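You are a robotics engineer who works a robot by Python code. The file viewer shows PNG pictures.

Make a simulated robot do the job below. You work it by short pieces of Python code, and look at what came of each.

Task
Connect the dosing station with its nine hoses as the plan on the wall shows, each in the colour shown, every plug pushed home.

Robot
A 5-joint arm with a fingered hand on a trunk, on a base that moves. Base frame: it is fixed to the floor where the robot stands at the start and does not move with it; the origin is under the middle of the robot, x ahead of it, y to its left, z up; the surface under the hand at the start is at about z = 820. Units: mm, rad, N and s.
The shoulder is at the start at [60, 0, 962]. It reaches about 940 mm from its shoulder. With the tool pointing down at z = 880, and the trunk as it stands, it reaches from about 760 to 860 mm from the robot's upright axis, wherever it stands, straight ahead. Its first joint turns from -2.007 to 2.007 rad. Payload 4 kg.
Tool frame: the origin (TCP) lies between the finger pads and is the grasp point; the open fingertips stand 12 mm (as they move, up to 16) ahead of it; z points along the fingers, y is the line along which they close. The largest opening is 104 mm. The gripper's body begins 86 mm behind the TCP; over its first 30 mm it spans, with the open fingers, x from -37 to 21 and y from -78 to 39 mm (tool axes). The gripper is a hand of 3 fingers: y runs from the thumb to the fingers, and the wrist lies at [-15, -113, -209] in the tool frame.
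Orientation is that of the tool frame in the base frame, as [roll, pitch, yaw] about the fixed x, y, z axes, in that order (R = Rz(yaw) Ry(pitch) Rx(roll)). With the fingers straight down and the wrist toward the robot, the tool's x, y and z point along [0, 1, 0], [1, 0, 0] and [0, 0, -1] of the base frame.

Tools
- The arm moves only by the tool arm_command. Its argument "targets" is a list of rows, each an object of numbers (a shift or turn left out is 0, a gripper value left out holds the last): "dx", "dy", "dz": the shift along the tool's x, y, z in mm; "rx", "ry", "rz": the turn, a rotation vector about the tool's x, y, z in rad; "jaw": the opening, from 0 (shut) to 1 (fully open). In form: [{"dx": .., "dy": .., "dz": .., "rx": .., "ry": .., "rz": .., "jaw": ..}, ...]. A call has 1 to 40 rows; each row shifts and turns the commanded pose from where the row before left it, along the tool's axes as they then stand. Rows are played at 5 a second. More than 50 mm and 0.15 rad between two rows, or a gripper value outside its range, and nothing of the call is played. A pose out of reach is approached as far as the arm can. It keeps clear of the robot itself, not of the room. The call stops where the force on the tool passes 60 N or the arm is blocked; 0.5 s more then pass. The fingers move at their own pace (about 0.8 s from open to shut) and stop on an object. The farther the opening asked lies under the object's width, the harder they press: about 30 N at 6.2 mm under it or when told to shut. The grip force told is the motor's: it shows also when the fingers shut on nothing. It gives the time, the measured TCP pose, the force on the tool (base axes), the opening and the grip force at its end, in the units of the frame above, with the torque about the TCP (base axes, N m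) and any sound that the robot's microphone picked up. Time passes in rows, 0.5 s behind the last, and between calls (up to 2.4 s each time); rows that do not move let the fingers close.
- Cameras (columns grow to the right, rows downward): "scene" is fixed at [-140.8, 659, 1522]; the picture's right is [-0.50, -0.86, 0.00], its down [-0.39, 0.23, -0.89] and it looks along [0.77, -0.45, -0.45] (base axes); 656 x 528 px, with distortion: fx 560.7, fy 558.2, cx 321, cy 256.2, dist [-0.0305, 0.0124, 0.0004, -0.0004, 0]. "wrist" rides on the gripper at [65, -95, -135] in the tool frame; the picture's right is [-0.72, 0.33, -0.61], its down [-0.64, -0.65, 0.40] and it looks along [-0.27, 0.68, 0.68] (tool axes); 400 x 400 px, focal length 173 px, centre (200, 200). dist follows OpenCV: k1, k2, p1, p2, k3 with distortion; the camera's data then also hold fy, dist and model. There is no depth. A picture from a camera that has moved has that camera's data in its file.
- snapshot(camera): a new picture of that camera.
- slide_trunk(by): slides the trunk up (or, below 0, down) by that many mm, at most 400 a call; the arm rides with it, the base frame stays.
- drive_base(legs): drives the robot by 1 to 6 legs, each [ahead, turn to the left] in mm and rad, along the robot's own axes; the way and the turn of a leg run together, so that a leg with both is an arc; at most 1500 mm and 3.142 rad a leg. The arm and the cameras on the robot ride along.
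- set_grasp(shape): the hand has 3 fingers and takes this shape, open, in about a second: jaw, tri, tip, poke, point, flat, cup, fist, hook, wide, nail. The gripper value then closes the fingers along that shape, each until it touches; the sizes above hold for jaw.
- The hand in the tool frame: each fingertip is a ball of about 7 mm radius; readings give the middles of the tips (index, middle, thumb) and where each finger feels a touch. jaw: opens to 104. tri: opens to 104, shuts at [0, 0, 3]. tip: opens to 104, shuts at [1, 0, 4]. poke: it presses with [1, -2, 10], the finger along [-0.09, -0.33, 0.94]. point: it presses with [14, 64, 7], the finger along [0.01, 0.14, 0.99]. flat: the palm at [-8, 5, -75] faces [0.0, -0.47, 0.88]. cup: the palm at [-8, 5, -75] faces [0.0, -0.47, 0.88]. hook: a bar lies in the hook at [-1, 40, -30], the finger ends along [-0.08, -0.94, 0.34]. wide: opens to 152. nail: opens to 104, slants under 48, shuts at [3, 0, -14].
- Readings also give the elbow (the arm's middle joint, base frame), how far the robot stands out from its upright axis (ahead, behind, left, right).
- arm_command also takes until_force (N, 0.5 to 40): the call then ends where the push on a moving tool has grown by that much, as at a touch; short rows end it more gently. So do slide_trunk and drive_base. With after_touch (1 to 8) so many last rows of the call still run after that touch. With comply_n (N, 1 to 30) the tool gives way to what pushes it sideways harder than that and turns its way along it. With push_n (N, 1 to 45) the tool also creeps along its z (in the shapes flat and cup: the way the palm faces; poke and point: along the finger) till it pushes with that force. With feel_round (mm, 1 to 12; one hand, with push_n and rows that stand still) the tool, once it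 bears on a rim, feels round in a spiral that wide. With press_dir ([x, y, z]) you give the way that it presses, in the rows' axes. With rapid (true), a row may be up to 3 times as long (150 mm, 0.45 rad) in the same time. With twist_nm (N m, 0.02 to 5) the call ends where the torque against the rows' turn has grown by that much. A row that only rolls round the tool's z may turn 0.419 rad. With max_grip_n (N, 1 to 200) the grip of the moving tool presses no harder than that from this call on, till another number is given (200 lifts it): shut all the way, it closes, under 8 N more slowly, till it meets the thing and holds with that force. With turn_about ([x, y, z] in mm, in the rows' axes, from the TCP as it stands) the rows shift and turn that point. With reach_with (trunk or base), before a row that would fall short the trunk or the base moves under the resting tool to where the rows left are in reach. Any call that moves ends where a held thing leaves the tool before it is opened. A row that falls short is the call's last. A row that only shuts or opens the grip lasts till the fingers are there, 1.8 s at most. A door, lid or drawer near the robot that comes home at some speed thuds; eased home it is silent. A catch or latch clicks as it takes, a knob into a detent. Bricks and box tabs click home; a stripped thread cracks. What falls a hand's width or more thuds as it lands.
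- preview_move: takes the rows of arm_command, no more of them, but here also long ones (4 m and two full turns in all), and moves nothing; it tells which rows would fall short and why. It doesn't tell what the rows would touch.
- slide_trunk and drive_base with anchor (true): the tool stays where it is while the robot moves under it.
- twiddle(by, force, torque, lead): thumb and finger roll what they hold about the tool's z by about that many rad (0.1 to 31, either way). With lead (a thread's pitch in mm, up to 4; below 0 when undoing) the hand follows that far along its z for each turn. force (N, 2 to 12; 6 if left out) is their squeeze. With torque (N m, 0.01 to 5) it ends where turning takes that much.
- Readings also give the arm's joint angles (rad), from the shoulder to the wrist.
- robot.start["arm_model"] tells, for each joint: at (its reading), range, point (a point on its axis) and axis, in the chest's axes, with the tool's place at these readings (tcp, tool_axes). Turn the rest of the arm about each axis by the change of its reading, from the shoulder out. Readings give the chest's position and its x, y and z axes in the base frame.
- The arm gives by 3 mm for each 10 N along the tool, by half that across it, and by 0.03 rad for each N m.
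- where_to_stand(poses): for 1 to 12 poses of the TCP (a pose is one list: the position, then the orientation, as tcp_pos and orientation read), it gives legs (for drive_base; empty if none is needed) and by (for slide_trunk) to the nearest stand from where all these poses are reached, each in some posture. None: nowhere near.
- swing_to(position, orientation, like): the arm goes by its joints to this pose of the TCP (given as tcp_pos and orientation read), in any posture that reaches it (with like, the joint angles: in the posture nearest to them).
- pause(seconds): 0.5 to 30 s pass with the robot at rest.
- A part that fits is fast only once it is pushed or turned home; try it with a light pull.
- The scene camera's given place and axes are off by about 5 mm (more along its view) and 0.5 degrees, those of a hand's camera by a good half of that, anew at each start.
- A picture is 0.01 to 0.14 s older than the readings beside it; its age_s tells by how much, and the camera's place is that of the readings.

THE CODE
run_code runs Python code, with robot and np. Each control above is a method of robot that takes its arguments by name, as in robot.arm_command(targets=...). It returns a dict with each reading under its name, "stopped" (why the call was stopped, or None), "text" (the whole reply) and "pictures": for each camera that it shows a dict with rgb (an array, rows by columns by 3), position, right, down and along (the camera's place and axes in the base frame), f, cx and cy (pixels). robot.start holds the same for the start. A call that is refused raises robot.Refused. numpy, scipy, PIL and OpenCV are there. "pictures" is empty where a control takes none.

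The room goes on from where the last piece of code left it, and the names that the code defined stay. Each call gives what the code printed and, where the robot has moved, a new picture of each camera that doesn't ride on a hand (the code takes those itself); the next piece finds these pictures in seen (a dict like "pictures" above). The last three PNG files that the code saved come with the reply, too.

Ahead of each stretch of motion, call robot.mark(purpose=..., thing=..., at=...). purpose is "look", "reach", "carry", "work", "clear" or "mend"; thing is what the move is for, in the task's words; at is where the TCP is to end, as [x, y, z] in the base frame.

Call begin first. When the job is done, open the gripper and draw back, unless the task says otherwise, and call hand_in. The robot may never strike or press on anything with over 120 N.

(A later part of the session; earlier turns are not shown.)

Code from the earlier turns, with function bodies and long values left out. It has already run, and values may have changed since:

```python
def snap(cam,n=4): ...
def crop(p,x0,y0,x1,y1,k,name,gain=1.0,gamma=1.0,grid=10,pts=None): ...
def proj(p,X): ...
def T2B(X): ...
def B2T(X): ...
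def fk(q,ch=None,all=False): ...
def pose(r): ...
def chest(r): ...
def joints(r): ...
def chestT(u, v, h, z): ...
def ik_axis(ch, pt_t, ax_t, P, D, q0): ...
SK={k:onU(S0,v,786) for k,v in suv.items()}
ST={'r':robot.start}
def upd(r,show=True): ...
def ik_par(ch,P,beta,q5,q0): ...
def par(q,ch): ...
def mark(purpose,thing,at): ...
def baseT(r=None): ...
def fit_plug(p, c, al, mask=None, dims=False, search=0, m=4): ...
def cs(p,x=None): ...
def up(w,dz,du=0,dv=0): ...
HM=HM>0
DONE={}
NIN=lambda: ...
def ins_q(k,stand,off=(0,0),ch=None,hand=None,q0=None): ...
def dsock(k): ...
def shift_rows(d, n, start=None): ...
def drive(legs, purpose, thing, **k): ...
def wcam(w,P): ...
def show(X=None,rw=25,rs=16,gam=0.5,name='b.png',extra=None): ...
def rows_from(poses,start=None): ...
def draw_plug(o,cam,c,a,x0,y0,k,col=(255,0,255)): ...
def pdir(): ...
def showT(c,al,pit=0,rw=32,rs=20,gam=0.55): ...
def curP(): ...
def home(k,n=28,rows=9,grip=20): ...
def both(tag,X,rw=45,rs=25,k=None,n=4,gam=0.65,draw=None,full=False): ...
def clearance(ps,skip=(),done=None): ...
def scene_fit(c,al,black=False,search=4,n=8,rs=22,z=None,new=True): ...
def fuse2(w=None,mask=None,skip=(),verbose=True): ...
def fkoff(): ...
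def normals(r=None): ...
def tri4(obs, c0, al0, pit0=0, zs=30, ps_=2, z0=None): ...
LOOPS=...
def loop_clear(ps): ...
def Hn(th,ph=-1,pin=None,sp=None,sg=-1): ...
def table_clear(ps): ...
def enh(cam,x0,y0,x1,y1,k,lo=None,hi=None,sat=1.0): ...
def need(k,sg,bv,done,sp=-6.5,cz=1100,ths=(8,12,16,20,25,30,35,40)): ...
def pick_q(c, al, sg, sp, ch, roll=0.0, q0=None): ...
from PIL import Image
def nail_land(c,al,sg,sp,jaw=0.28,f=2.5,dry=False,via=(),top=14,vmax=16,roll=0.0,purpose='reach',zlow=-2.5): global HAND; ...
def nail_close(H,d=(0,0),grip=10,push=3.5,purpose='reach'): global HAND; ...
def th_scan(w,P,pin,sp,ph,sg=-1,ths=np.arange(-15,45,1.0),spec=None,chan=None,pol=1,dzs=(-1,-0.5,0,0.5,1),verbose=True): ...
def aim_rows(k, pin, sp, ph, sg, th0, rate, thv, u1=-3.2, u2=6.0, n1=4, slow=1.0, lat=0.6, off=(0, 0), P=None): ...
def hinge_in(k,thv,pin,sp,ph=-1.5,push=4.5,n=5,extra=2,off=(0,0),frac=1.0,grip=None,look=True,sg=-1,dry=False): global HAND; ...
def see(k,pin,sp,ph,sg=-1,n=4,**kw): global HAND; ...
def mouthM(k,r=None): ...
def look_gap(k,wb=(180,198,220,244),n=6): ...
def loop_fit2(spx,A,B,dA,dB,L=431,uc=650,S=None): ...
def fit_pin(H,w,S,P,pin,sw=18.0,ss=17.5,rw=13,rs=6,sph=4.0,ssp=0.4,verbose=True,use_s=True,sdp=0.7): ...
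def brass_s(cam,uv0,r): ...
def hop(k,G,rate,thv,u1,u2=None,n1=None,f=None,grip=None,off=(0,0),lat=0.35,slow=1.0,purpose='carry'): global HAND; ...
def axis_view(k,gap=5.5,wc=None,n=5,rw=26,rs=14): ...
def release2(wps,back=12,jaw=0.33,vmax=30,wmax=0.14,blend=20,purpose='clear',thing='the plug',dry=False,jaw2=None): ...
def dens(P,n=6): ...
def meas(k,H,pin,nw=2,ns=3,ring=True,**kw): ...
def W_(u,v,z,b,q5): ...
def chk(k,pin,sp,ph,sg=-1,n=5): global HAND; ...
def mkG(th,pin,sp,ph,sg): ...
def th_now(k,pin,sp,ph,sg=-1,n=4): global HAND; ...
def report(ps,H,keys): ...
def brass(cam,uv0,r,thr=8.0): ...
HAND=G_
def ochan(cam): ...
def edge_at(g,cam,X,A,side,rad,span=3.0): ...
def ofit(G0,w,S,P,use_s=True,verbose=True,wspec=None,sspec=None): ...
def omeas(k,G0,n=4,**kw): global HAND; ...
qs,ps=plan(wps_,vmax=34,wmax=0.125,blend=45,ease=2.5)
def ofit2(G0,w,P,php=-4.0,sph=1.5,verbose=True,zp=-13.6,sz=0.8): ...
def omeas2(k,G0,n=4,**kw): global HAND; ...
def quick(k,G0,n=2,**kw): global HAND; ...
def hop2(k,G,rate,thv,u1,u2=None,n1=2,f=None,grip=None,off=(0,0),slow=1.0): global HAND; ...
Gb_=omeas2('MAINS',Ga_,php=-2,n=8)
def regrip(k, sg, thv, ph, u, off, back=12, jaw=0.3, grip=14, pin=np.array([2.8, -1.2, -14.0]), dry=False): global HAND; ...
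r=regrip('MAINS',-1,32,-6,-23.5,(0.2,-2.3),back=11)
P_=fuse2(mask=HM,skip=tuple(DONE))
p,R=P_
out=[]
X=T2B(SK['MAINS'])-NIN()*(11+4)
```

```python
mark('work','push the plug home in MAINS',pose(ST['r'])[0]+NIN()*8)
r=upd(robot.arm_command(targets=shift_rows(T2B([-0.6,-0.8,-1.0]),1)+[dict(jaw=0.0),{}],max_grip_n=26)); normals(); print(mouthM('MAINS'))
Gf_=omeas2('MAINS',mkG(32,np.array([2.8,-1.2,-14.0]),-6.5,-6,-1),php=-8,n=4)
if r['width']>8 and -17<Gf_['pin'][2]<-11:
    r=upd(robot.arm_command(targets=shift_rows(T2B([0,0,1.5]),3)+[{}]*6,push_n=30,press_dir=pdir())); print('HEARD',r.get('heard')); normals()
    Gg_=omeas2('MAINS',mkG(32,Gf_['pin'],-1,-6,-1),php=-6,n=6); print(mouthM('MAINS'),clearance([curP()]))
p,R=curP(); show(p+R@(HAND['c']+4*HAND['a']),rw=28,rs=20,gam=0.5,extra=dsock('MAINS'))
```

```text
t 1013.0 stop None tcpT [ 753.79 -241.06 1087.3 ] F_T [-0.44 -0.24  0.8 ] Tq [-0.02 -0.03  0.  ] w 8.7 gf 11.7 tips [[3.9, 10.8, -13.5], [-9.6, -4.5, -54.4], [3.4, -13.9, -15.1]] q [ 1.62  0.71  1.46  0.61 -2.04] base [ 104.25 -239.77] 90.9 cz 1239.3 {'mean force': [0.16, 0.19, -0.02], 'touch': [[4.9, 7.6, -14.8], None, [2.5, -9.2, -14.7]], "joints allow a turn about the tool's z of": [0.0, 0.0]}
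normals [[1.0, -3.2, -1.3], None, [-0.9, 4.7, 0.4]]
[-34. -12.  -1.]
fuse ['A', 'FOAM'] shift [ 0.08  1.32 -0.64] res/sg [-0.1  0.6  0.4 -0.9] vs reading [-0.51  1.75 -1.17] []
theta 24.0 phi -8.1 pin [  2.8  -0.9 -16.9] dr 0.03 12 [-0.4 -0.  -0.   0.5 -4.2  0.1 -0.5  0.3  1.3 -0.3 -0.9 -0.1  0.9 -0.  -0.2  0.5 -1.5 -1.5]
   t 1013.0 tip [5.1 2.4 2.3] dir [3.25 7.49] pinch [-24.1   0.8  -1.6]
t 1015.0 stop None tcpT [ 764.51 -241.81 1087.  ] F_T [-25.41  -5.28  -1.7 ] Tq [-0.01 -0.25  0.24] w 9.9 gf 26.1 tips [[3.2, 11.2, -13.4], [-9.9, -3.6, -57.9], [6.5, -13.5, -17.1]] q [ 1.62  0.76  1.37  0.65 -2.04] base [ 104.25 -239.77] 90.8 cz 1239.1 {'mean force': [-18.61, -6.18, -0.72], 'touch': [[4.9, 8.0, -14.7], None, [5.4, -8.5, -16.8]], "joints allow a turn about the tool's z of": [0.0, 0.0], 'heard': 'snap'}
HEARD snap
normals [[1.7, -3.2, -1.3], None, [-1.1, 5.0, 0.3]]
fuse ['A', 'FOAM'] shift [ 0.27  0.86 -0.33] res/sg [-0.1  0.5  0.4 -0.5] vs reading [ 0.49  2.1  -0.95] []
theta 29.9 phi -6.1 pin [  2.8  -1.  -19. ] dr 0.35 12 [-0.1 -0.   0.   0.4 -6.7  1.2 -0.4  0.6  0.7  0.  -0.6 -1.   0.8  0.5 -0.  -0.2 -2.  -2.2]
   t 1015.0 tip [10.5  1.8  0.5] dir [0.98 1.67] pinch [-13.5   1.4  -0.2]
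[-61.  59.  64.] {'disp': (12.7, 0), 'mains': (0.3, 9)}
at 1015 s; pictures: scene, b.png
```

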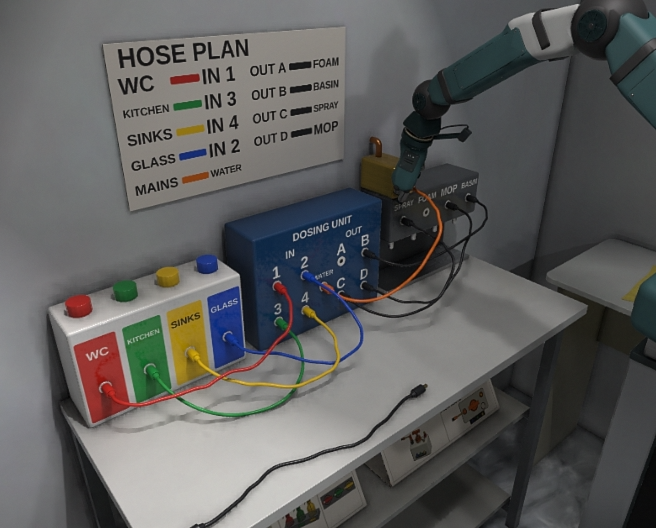

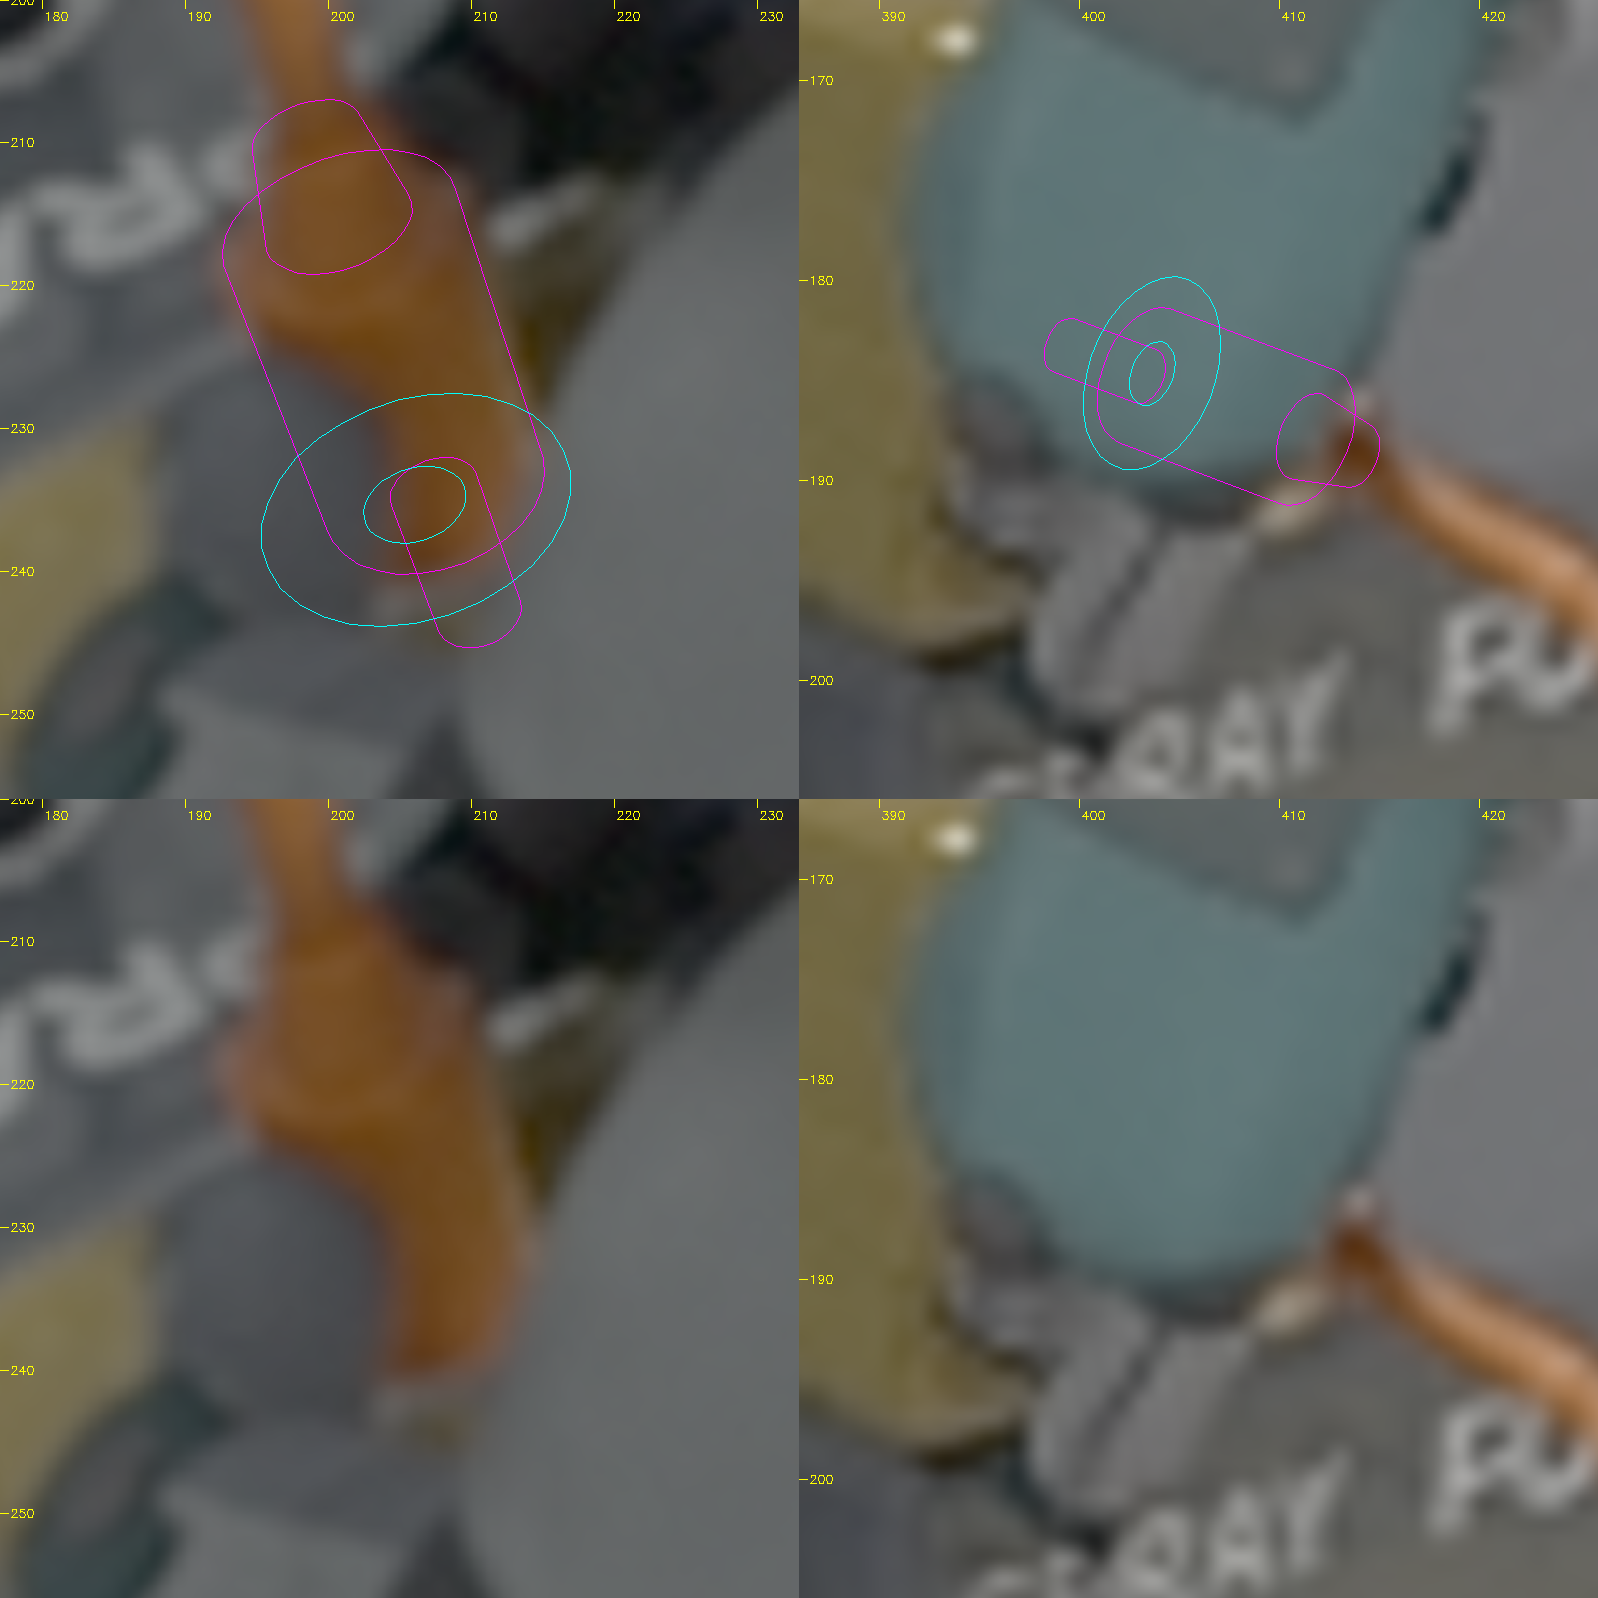

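```python
DONE['MAINS']='orange'
S_=cs(snap('scene',8))
Image.fromarray(enh(S_,315,175,500,330,9,lo=1)).save('a.png')
fb_=scene_fit([476.5,14],-91,black=True); c4R_=np.array(fb_[0]); al4R_=fb_[1]
for bv in (110,100,90,70):
    for al in (al4R_,-80):
        try: q,H=pick_q(c4R_,al,-1,-6,chestT(104,bv,90.9,1239)); print(bv,round(al),q.round(2),np.degrees(np.arcsin(H['a'][2])).round(1))
        except AssertionError: print(bv,round(al),'no')
for bv in (-220,-290,-360): need('FOAM',-1,bv,DONE,cz=1239,ths=(5,10,15,20,25,30,40))
```

```text
[475.52  15.68 828.4 ] -88.9 11.6
110 -89 no
110 -80 no
100 -89 [ 1.95  1.05  2.29 -0.91 -0.48] 17.6
100 -80 [ 1.93  1.09  2.31 -1.02 -0.67] 25.7
90 -89 [ 1.93  1.05  2.3  -0.91 -0.46] 16.5
90 -80 [ 1.91  1.08  2.32 -1.01 -0.64] 24.4
70 -89 [ 1.88  1.05  2.31 -0.91 -0.4 ] 14.3
70 -80 [ 1.87  1.07  2.33 -0.99 -0.59] 21.7
FOAM -1 base -220 
   5: disp (-3.1, 7) | disp -8.6
   10: disp (2.1, 7) | disp -3.4
   15: disp (4.6, 3) | disp -0.9
   20: disp (7.0, 3) | disp 1.5
   25: plug SPRAY (6.9, 7) | disp 3.8
   30: plug SPRAY (7.5, 7) | plug SPRAY 4.6
   40: plug SPRAY (3.2, 7) | plug SPRAY 3.2
FOAM -1 base -290 
   5: disp (-3.1, 7) | disp -8.6
   10: disp (2.1, 7) | disp -3.4
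   15: disp (4.6, 3) | disp -0.9
   20: disp (7.0, 3) | disp 1.5
   25: plug SPRAY (9.2, 7) | disp 3.8
   30: plug SPRAY (9.9, 7) | disp 6.3
   40: plug SPRAY (6.3, 7) | plug SPRAY 6.3
FOAM -1 base -360 
   5: disp (-3.0, 7) | disp -8.5
   10: disp (2.1, 7) | disp -3.4
   15: disp (4.6, 3) | disp -0.9
   20: disp (7.0, 3) | disp 1.5
   25: disp (9.3, 3) | disp 3.8
   30: disp (11.8, 3) | disp 6.3
   40: plug SPRAY (9.8, 7) | plug SPRAY 9.8
at 1015 s; pictures: a.png, b.png
```

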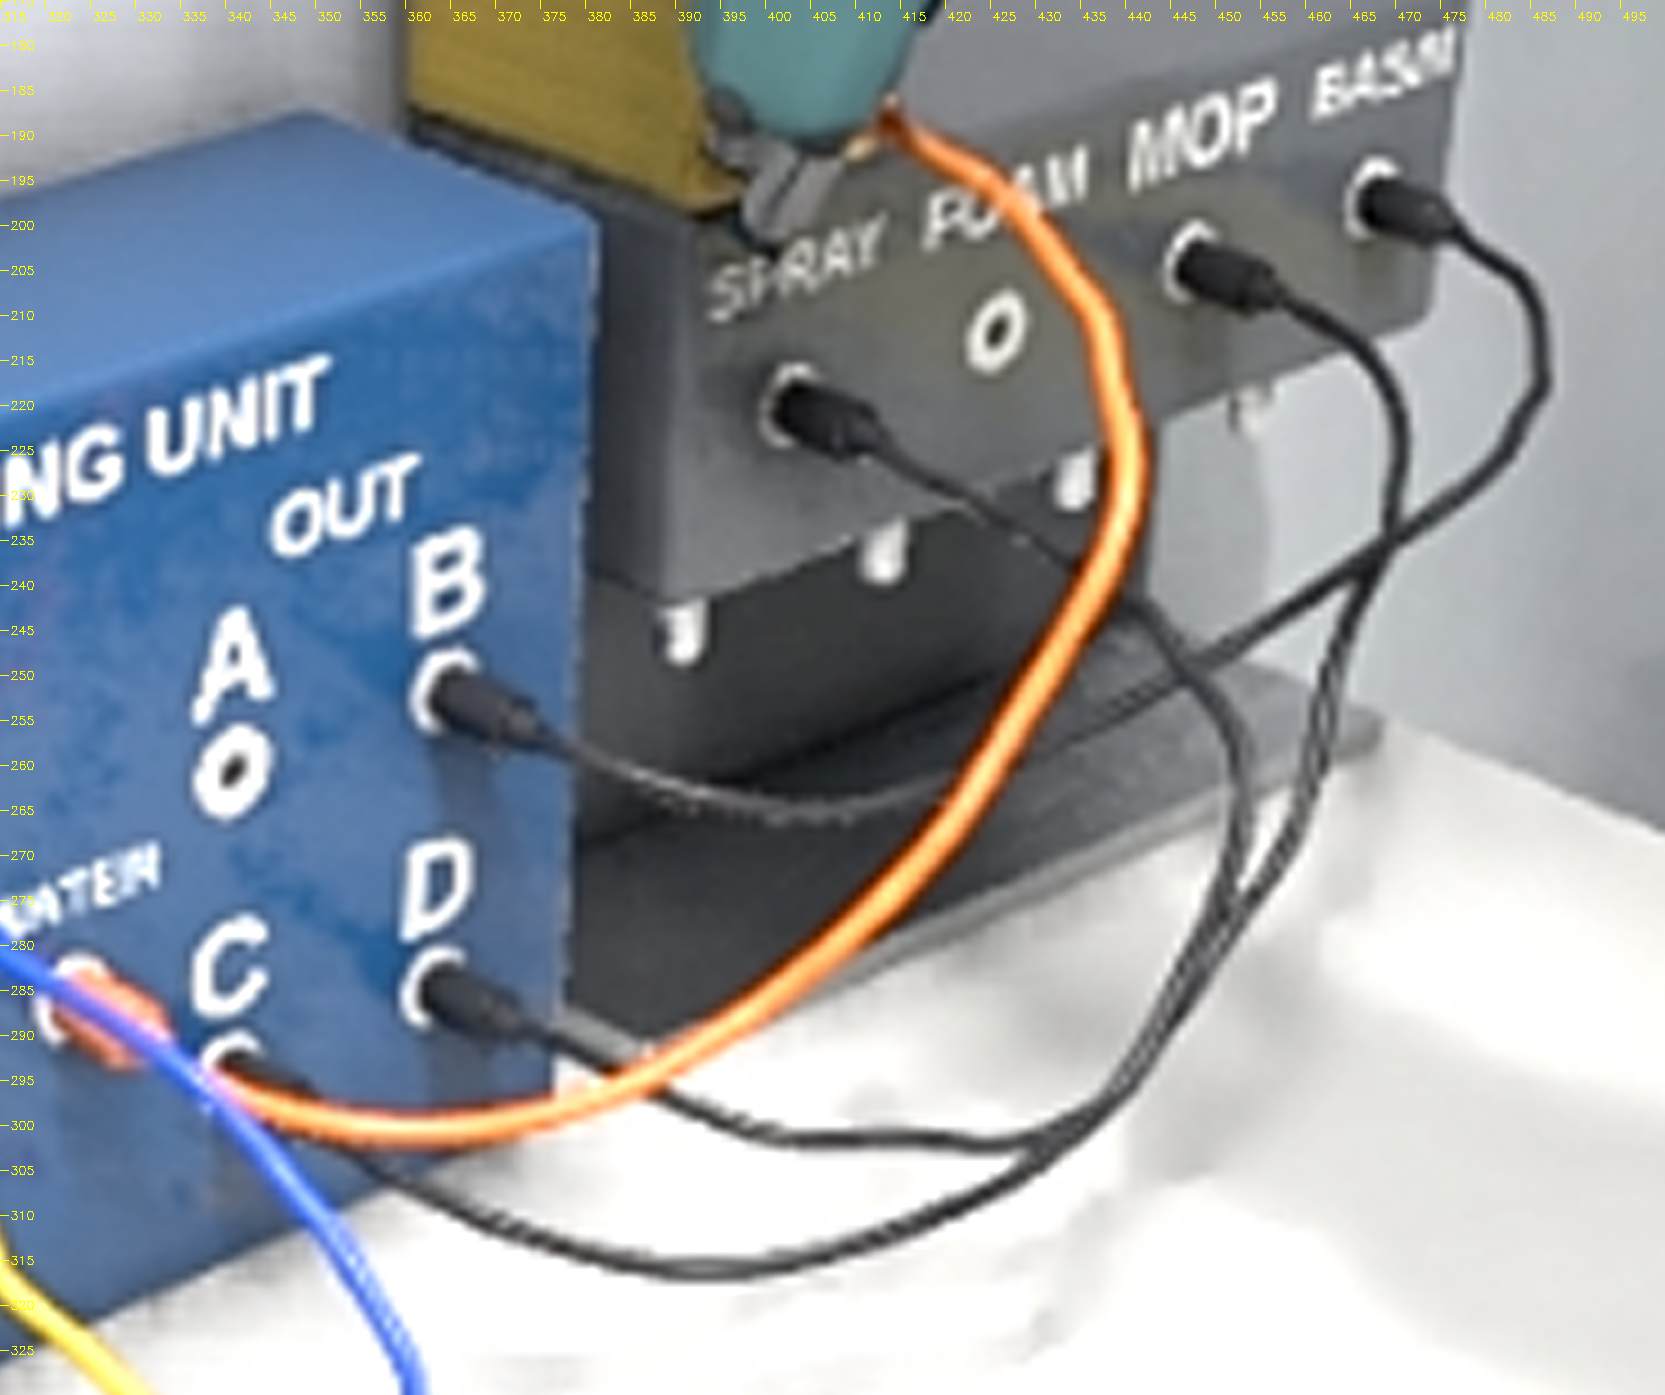

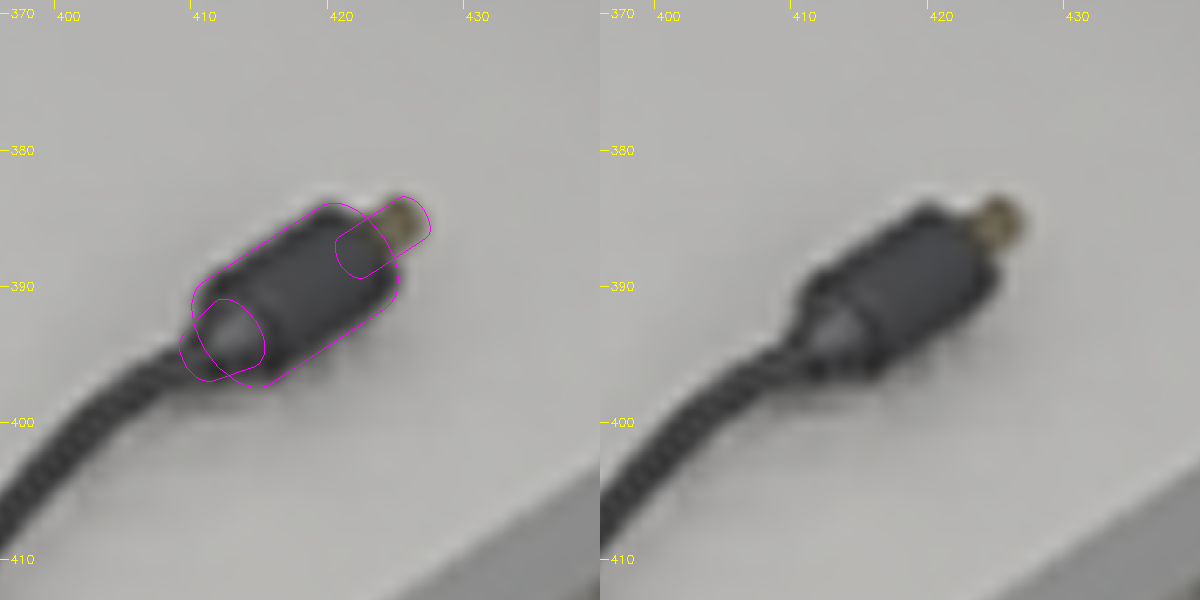

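```python
LOOPS['orange']=loop_fit2([(334,292),(344,297.5),(360,300.3),(378,298),(396,290),(412,277),(425,259),(435,243),(440,228),(437,210),(428,198),(415,189)],SK['WATER']-[30,0,0],SK['MAINS']-[30,0,0],[1,0,0],[1,0,0],S=S_); print(LOOPS['orange'][::2].round(0).astype(int).tolist())
ch2_=chestT(105,-345,90.9,1239)
for k,sg in (('FOAM',-1),('A',1)):
    for th_ in (10,20,30,40):
        H_=Hn(th_,ph=-3,sp=-6.5,sg=sg)
        try:
            pp=[fk(ins_q(k,s,ch=ch2_,hand=H_),ch2_) for s in (80,50,25,0,-14)]; print(k,th_,loop_clear(pp),clearance(pp))
        except AssertionError: print(k,th_,'no')
bv_=96; alg_=-78
ch0_=chest(ST['r']); g0_=par(joints(ST['r']),ch0_); ch1_=chestT(100,bv_,90.9,1239); qp_,Hp_=pick_q(c4R_,alg_,-1,-5.5,ch1_); print(qp_,np.degrees(np.arcsin(Hp_['a'][2])),baseT())
gp_=par(qp_,ch1_); qh_,e=ik_par(ch1_,up(gp_,45,0)[:3]+T2B([0,5,0]),gp_[3],gp_[4],qp_); gh_=par(qh_,ch0_); print(qh_,B2T(gh_[:3]))
pd_=[fk(qh_,chestT(104,v,90.9,1239)) for v in np.linspace(-240,bv_,14)]; print('drive',loop_clear(pd_),table_clear(pd_))
wps_=[W_(748,-232,1100,g0_[3],g0_[4]),W_(695,-215,1125,g0_[3],g0_[4]),W_(580,-235,1095,2.65,-1.6),W_(495,-295,960,2.45,-0.95),gh_]
ps=release2(wps_,back=12,jaw=0.25,vmax=34,wmax=0.135,blend=40,dry=True); print(table_clear(ps))
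```

```text
[[738, 2, 921], [704, -6, 916], [680, -22, 915], [661, -42, 919], [647, -63, 926], [636, -86, 937], [628, -109, 951], [625, -131, 968], [625, -152, 987], [625, -173, 1006], [628, -194, 1025], [638, -212, 1047], [657, -225, 1067], [684, -231, 1084], [715, -232, 1095]]
FOAM 10 {'B-BASIN': (24.8, 0, 1), 'C-SPRAY': (13.9, 4, 1), 'orange': (10.9, 14, 0)} {'disp': (-1.3, 3), 'mains': (-0.3, 12), 'plug SPRAY': (11.8, 7), 'plug MAINS': (10.0, 12)}
FOAM 20 {'B-BASIN': (23.5, 2, 1), 'C-SPRAY': (14.8, 4, 1), 'orange': (11.7, 14, 1)} {'disp': (3.3, 3), 'mains': (14.5, 12), 'plug SPRAY': (10.6, 7), 'plug MAINS': (13.5, 12)}
FOAM 30 {'B-BASIN': (21.4, 2, 1), 'C-SPRAY': (13.5, 7, 4), 'orange': (13.8, 14, 1)} {'disp': (7.8, 1), 'plug SPRAY': (10.0, 7), 'plug MAINS': (18.5, 12)}
FOAM 40 {'B-BASIN': (17.2, 4, 1), 'C-SPRAY': (13.2, 7, 4), 'orange': (18.6, 12, 3)} {'disp': (9.7, 8), 'plug SPRAY': (9.1, 7), 'plug MAINS': (23.0, 13)}
A 10 {'B-BASIN': (7.9, 4, 3), 'orange': (13.8, 4, 0)} {'dos': (5.4, 11), 'plug B': (1.6, 4)}
A 20 {'B-BASIN': (6.1, 6, 4), 'orange': (7.2, 4, 0)} {'dos': (7.7, 9), 'plug B': (2.6, 6)}
A 30 {'B-BASIN': (1.8, 6, 4), 'orange': (0.6, 4, 0)} {'dos': (8.6, 9), 'plug B': (-0.7, 6)}
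A 40 {'B-BASIN': (1.0, 6, 4), 'orange': (-6.3, 4, 0)} {'dos': (9.4, 8), 'plug B': (-3.2, 6)}
[ 1.92  1.09  2.3  -1.03 -0.7 ] 27.068918728672017 (np.float64(99.73741301828792), np.float64(-239.47744871786875), np.float64(90.94117556796216), np.float64(1239.1))
[ 1.91  0.94  2.4  -0.97 -0.7 ] [ 478.69 -317.28  862.94]
drive {} (45.7, 8, 13)
{'plug MAINS': (21.0, 0)} {} 20 0.16 [ 478.69 -317.28  862.94]
Traceback (most recent call last):
  File "code664", line 14, in <module>
    ps=release2(wps_,back=12,jaw=0.25,vmax=34,wmax=0.135,blend=40,dry=True); print(table_clear(ps))
  File "code586", line 10, in release2
    rows=rows+[{}]+rr; print(clearance(ps[2:]),loop_clear(ps[3:]),len(rows),round(mw,2),B2T(ps[-1][0])); assert len(rows)<=40 and mw<0.149
                                                                                                                ^^^^^^^^^^^^^^^^^^^^^^^^^^
AssertionError
at 1015 s; pictures: none, as the robot has not moved
```

```python
CUR=dict(name='black hose for FOAM, first plug',k='FOAM',sg=-1)
r=release2(wps_,back=12,jaw=0.25,vmax=32,wmax=0.115,blend=40,thing='orange plug in MAINS',jaw2=0.28)
if not r['stopped']:
    r=drive([[bv_-baseT()[1],0]],'reach',CUR['name'])
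    both('hover',T2B(c4R_),n=8,full=True)
```

```text
{'plug MAINS': (20.5, 0)} {} 21 0.14 [ 478.69 -317.28  862.94]
t 1019.6 stop None tcpT [ 479.74 -316.42  864.4 ] F_T [ 0.05  0.3  -0.1 ] Tq [-0.02  0.    0.01] w 29.1 gf 0.0 tips [[2.3, 22.0, -13.7], [-9.2, -4.1, -46.9], [1.7, -22.4, -15.5]] q [ 1.91  0.93  2.42 -0.99 -0.7 ] base [ 104.25 -239.77] 90.9 cz 1238.6 {"joints allow a turn about the tool's z of": [0.0, 0.0]}
  err [1.05 0.86 1.46]
t 1021.9 stop None tcpT [472.75  18.19 864.3 ] F_T [ 0.16  0.38 -0.1 ] Tq [-0.03  0.03 -0.02] w 29.1 gf 0.1 tips [[2.3, 22.0, -13.7], [-9.2, -4.1, -46.9], [1.7, -22.4, -15.5]] q [ 1.91  0.93  2.41 -0.99 -0.7 ] base [99.71 96.99] 90.7 cz 1239.6 {}
planned [  98.02   95.95   90.95 1238.6 ] got [  98.55   96.66   90.75 1239.6 ]
at 1022 s; pictures: scene, b.png, a.png
```

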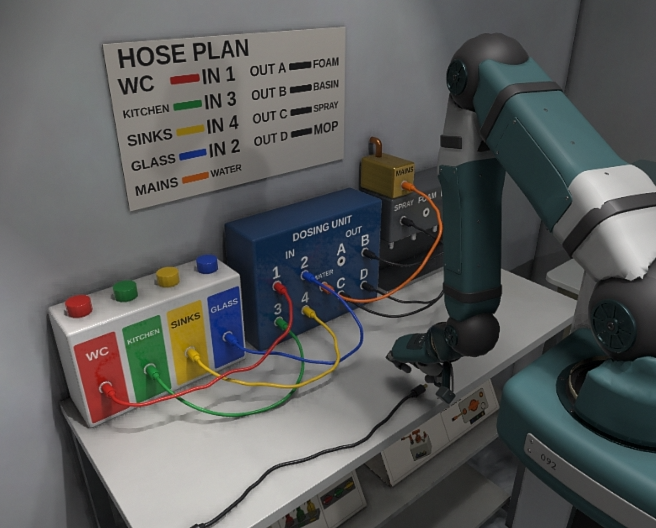

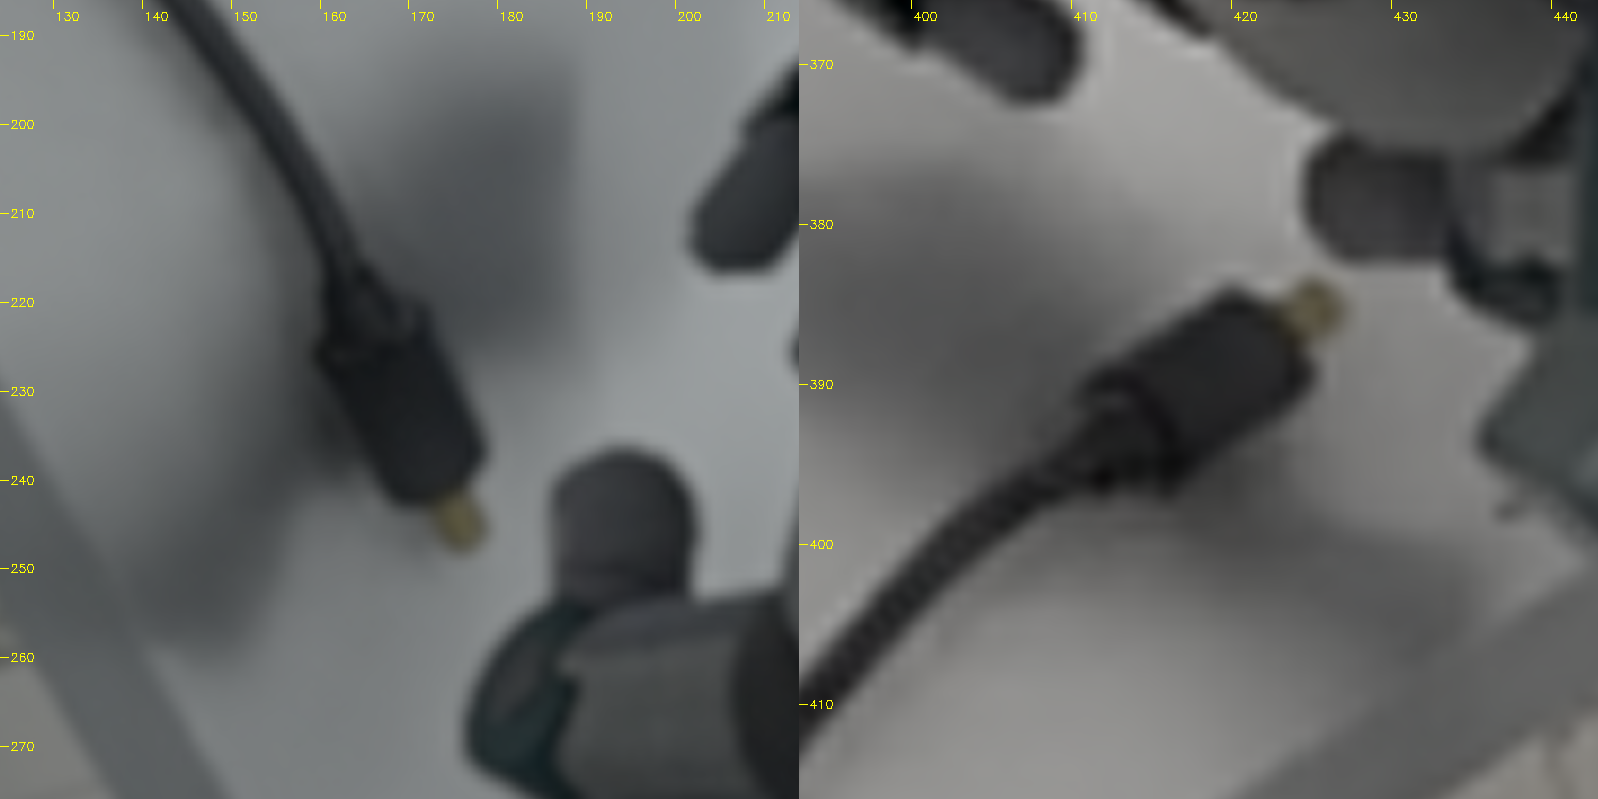

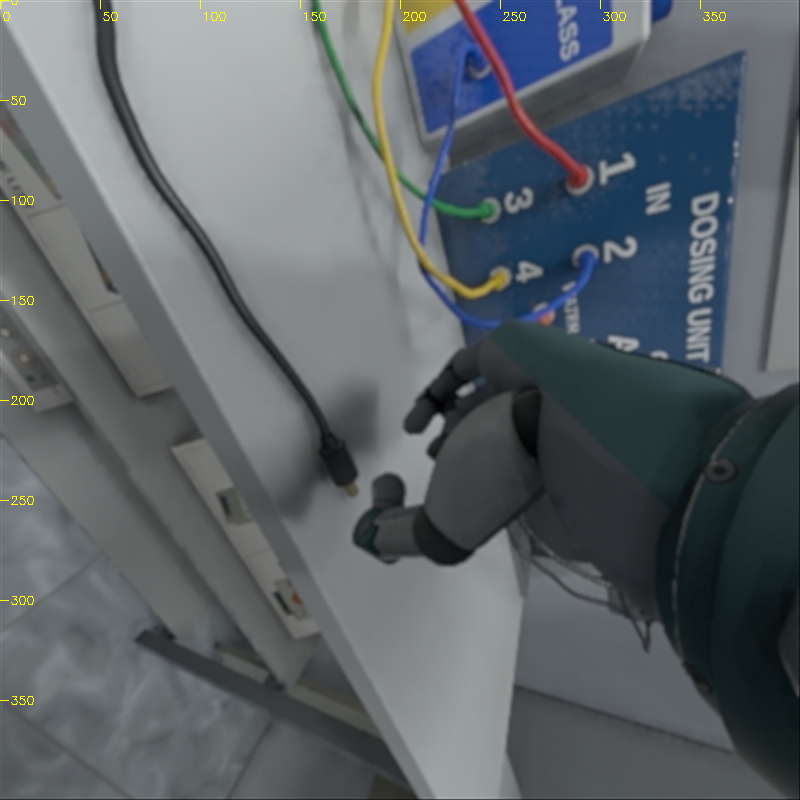

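```python
P_=fuse2(mask=HM); Wc_=wcam(ST['W'],curP()); Sc_=cs(ST['S'])
fw_=fit_plug(Wc_,c4R_,al4R_,search=4); print(fw_[0],fw_[1],fw_[3])
fs_=fit_plug(Sc_,c4R_,al4R_,search=3); print(fs_[0],fs_[1],fs_[3])
c_,al_,pit_=tri4([(Wc_,[(0,fw_[2],0.4),(20,(175.6,244.6),0.5),(None,(163,218),0.5)]),(Sc_,[(0,fs_[2],0.3),(21,(425,385.3),0.4)])],c4R_,al4R_,zs=1.0,ps_=0.02)
showT(c_,al_,pit_,rw=24,rs=14)
```

```text
fuse ['GLASS', '3', '4', '1', '2'] shift [ 0.15 -0.53  0.1 ] res/sg [-0.7  0.4  0.8 -0.1  1.  -0.4 -0.4  0.2  0.2  0.3] vs reading [ 0.4  -0.22  0.45] [('GLASS', [0.8, 0.4], 20.7), ('3', [0.9, -0.8], 5.6), ('4', [0.6, -1.0], 9.3), ('1', [0.8, 0.2], 17.8), ('2', [1.0, -0.3], 13.4)]
[475.17  16.08 828.4 ] -90.60461735288911 9.362707364581397
[475.34  15.28 828.4 ] -89.97794832962349 11.550085637395087
plug [475.19  15.57 828.53] [-88.5   0.6] +- [0.9 0.9 0.9] [1.5 1. ] [ 0.6  0.9 -0.1 -1.1  0.2 -0.1  0.2  0.3  0.9  0.1  0.5]
at 1022 s; pictures: b.png
```

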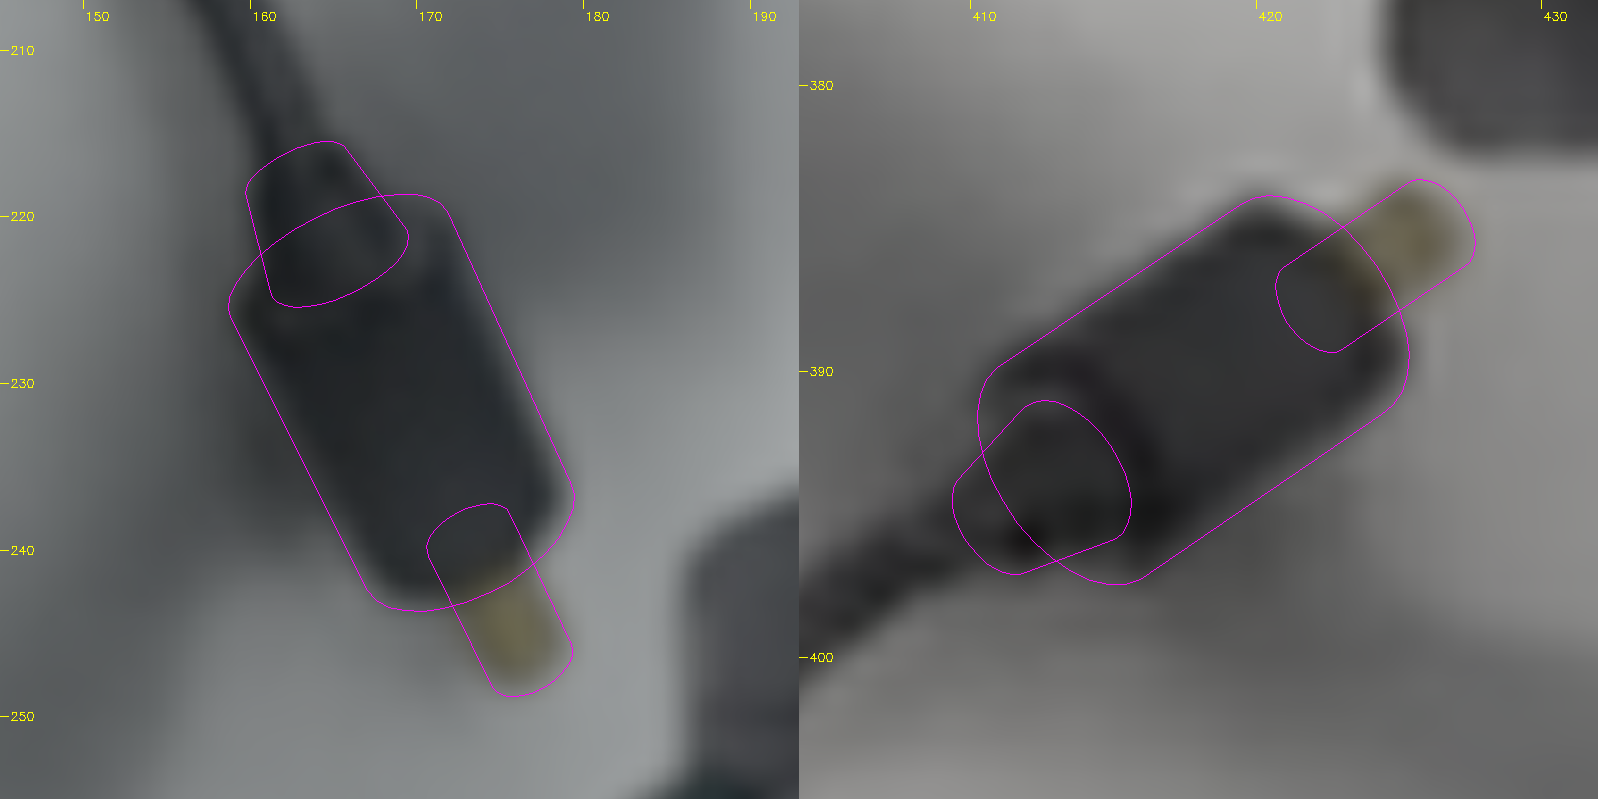

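```python
ctrue_=np.array([475.2,15.7,828.4]); c_=np.array([476.35,15.8,828.4])
H_=nail_land(c_,-78.5,-1,-6.3,jaw=0.28)
showT(ctrue_,-89,0,rw=30,rs=22)
```

```text
[ 1.92  1.09  2.3  -1.02 -0.69] 10 theta 26.3 {} {} every row is in reach
t 1025.4 stop stopped in row 10: the force on the tool changed by as much as was asked; the commanded pose now lies on the row's line, as far along as the tool got tcpT [478.29  15.41 816.9 ] F_T [-0.42  0.57  1.3 ] Tq [ 0.   -0.06  0.08] w 28.6 gf 0.2 tips [[2.0, 21.9, -14.0], [-9.2, -4.1, -46.9], [1.7, -22.4, -15.5]] q [ 1.91  1.09  2.3  -1.03 -0.69] base [99.68 96.79] 90.6 cz 1238.7 {'touch': [[6.2, 17.1, -6.0], None, None], "joints allow a turn about the tool's z of": [0.0, 0.0], 'stopped in row 10': "the force on the tool changed by as much as was asked; the commanded pose now lies on the row's line, as far along as the tool got"}
fuse ['A', '3', '4', '1', '2', 'WATER'] shift [ 0.12 -0.48  0.16] res/sg [ 1.  -0.3 -0.2 -0.1  0.7 -0.1 -0.6  1.  -0.2  0.3 -0.4 -0.1] vs reading [ 0.32 -0.03 -0.44] [('3', [0.5, -0.1], 8.1), ('4', [0.7, -0.7], 14.7), ('1', [1.1, 0.2], 15.2), ('2', [0.8, -0.1], 12.8), ('WATER', [0.5, 0.1], 18.5)]
plug in tool [ -4.56  -2.08 -11.07] want [ -3.05  -1.6  -11.61] tips T [[498.37  27.7  828.16]
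 [471.84  27.   862.51]
 [454.91  19.09 829.49]]
at 1025 s; pictures: scene, b.png
```

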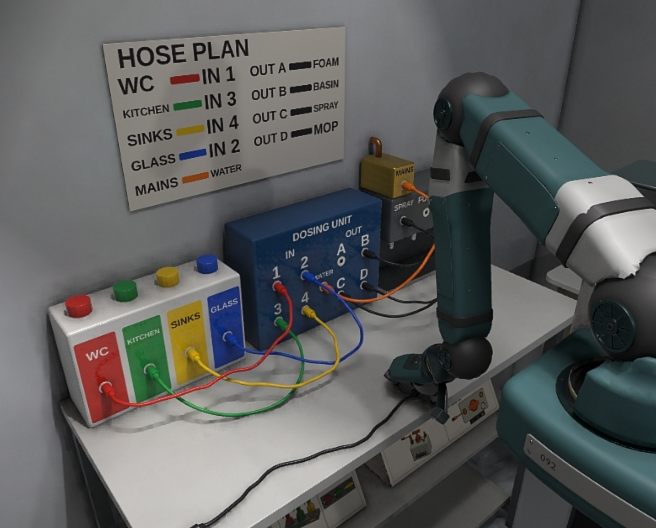

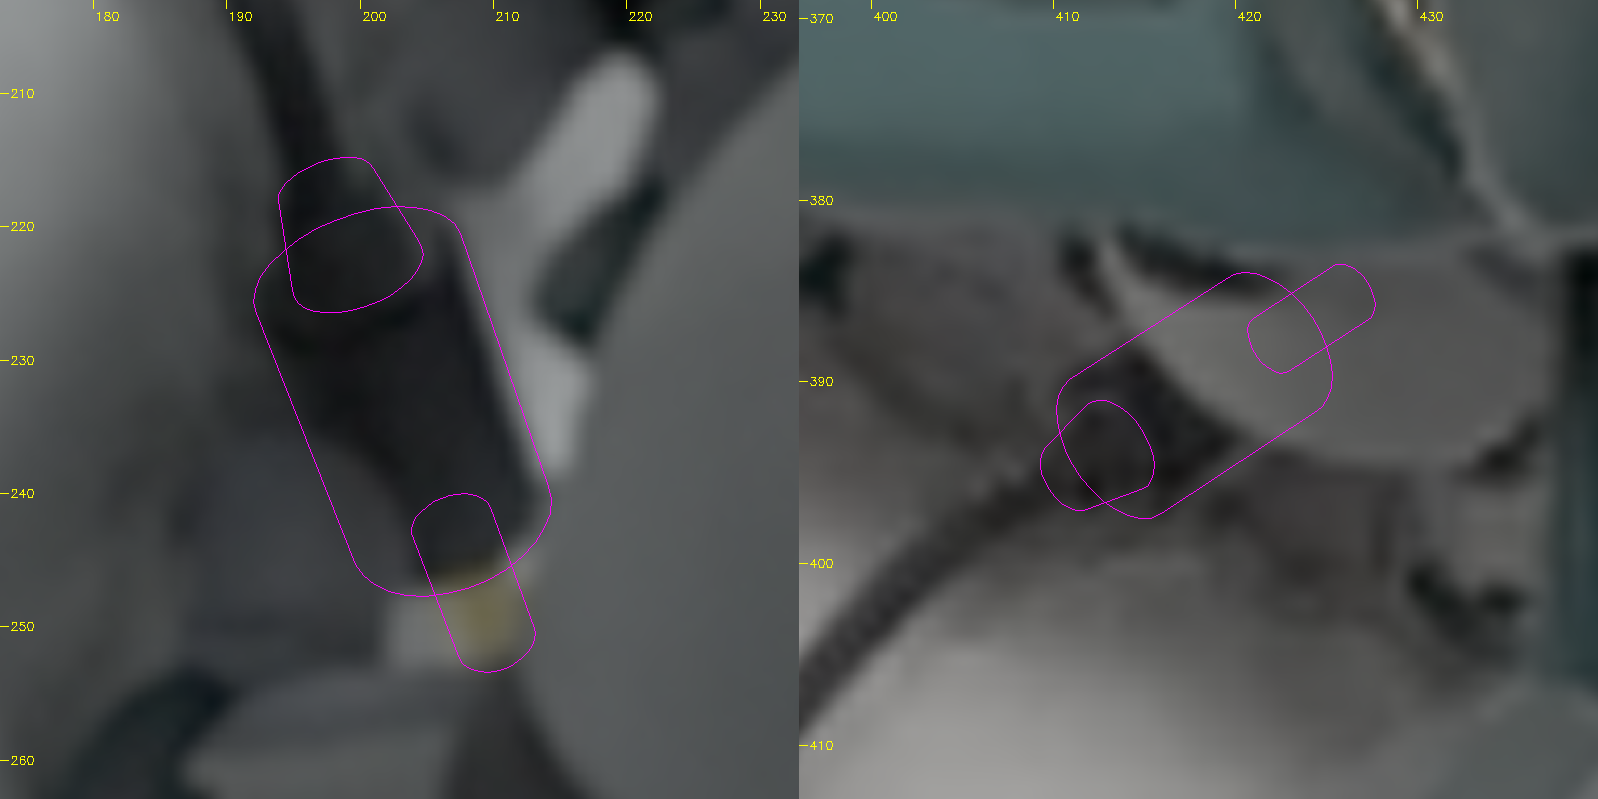

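```python
r=nail_close(H_,d=(-0.9,0),grip=10)
```

```text
t 1027.5 stop None tcpT [478.52  14.97 816.7 ] F_T [-1.5   0.74  2.9 ] Tq [ 0.02 -0.01  0.01] w 12.5 gf 9.8 tips [[3.2, 12.6, -13.6], [-9.7, -1.8, -56.7], [3.2, -14.9, -15.5]] q [ 1.91  1.09  2.3  -1.02 -0.69] base [99.68 96.79] 90.6 cz 1238.7 {'mean force': [-0.58, 0.15, 3.24], 'touch': [[4.1, 7.6, -12.6], None, [1.7, -9.2, -14.6]], "joints allow a turn about the tool's z of": [0.0, 0.0]}
normals [[0.9, -5.0, 1.0], None, [-1.5, 5.7, 0.9]]
fuse ['A', '3', '4', '1', '2', 'WATER'] shift [ 0.13 -0.76  0.44] res/sg [ 1.1 -0.3  0.2 -0.2  0.8 -0.5 -0.9  1.4 -0.1  0.4 -0.4  0.3] vs reading [ 0.17 -0.2  -0.22] [('3', [1.0, -0.8], 8.5), ('4', [0.8, -1.2], 13.9), ('1', [1.7, -0.0], 14.2), ('2', [1.3, -0.5], 12.8), ('WATER', [1.2, -0.3], 18.7)]
at 1027 s; pictures: scene, b.png
```

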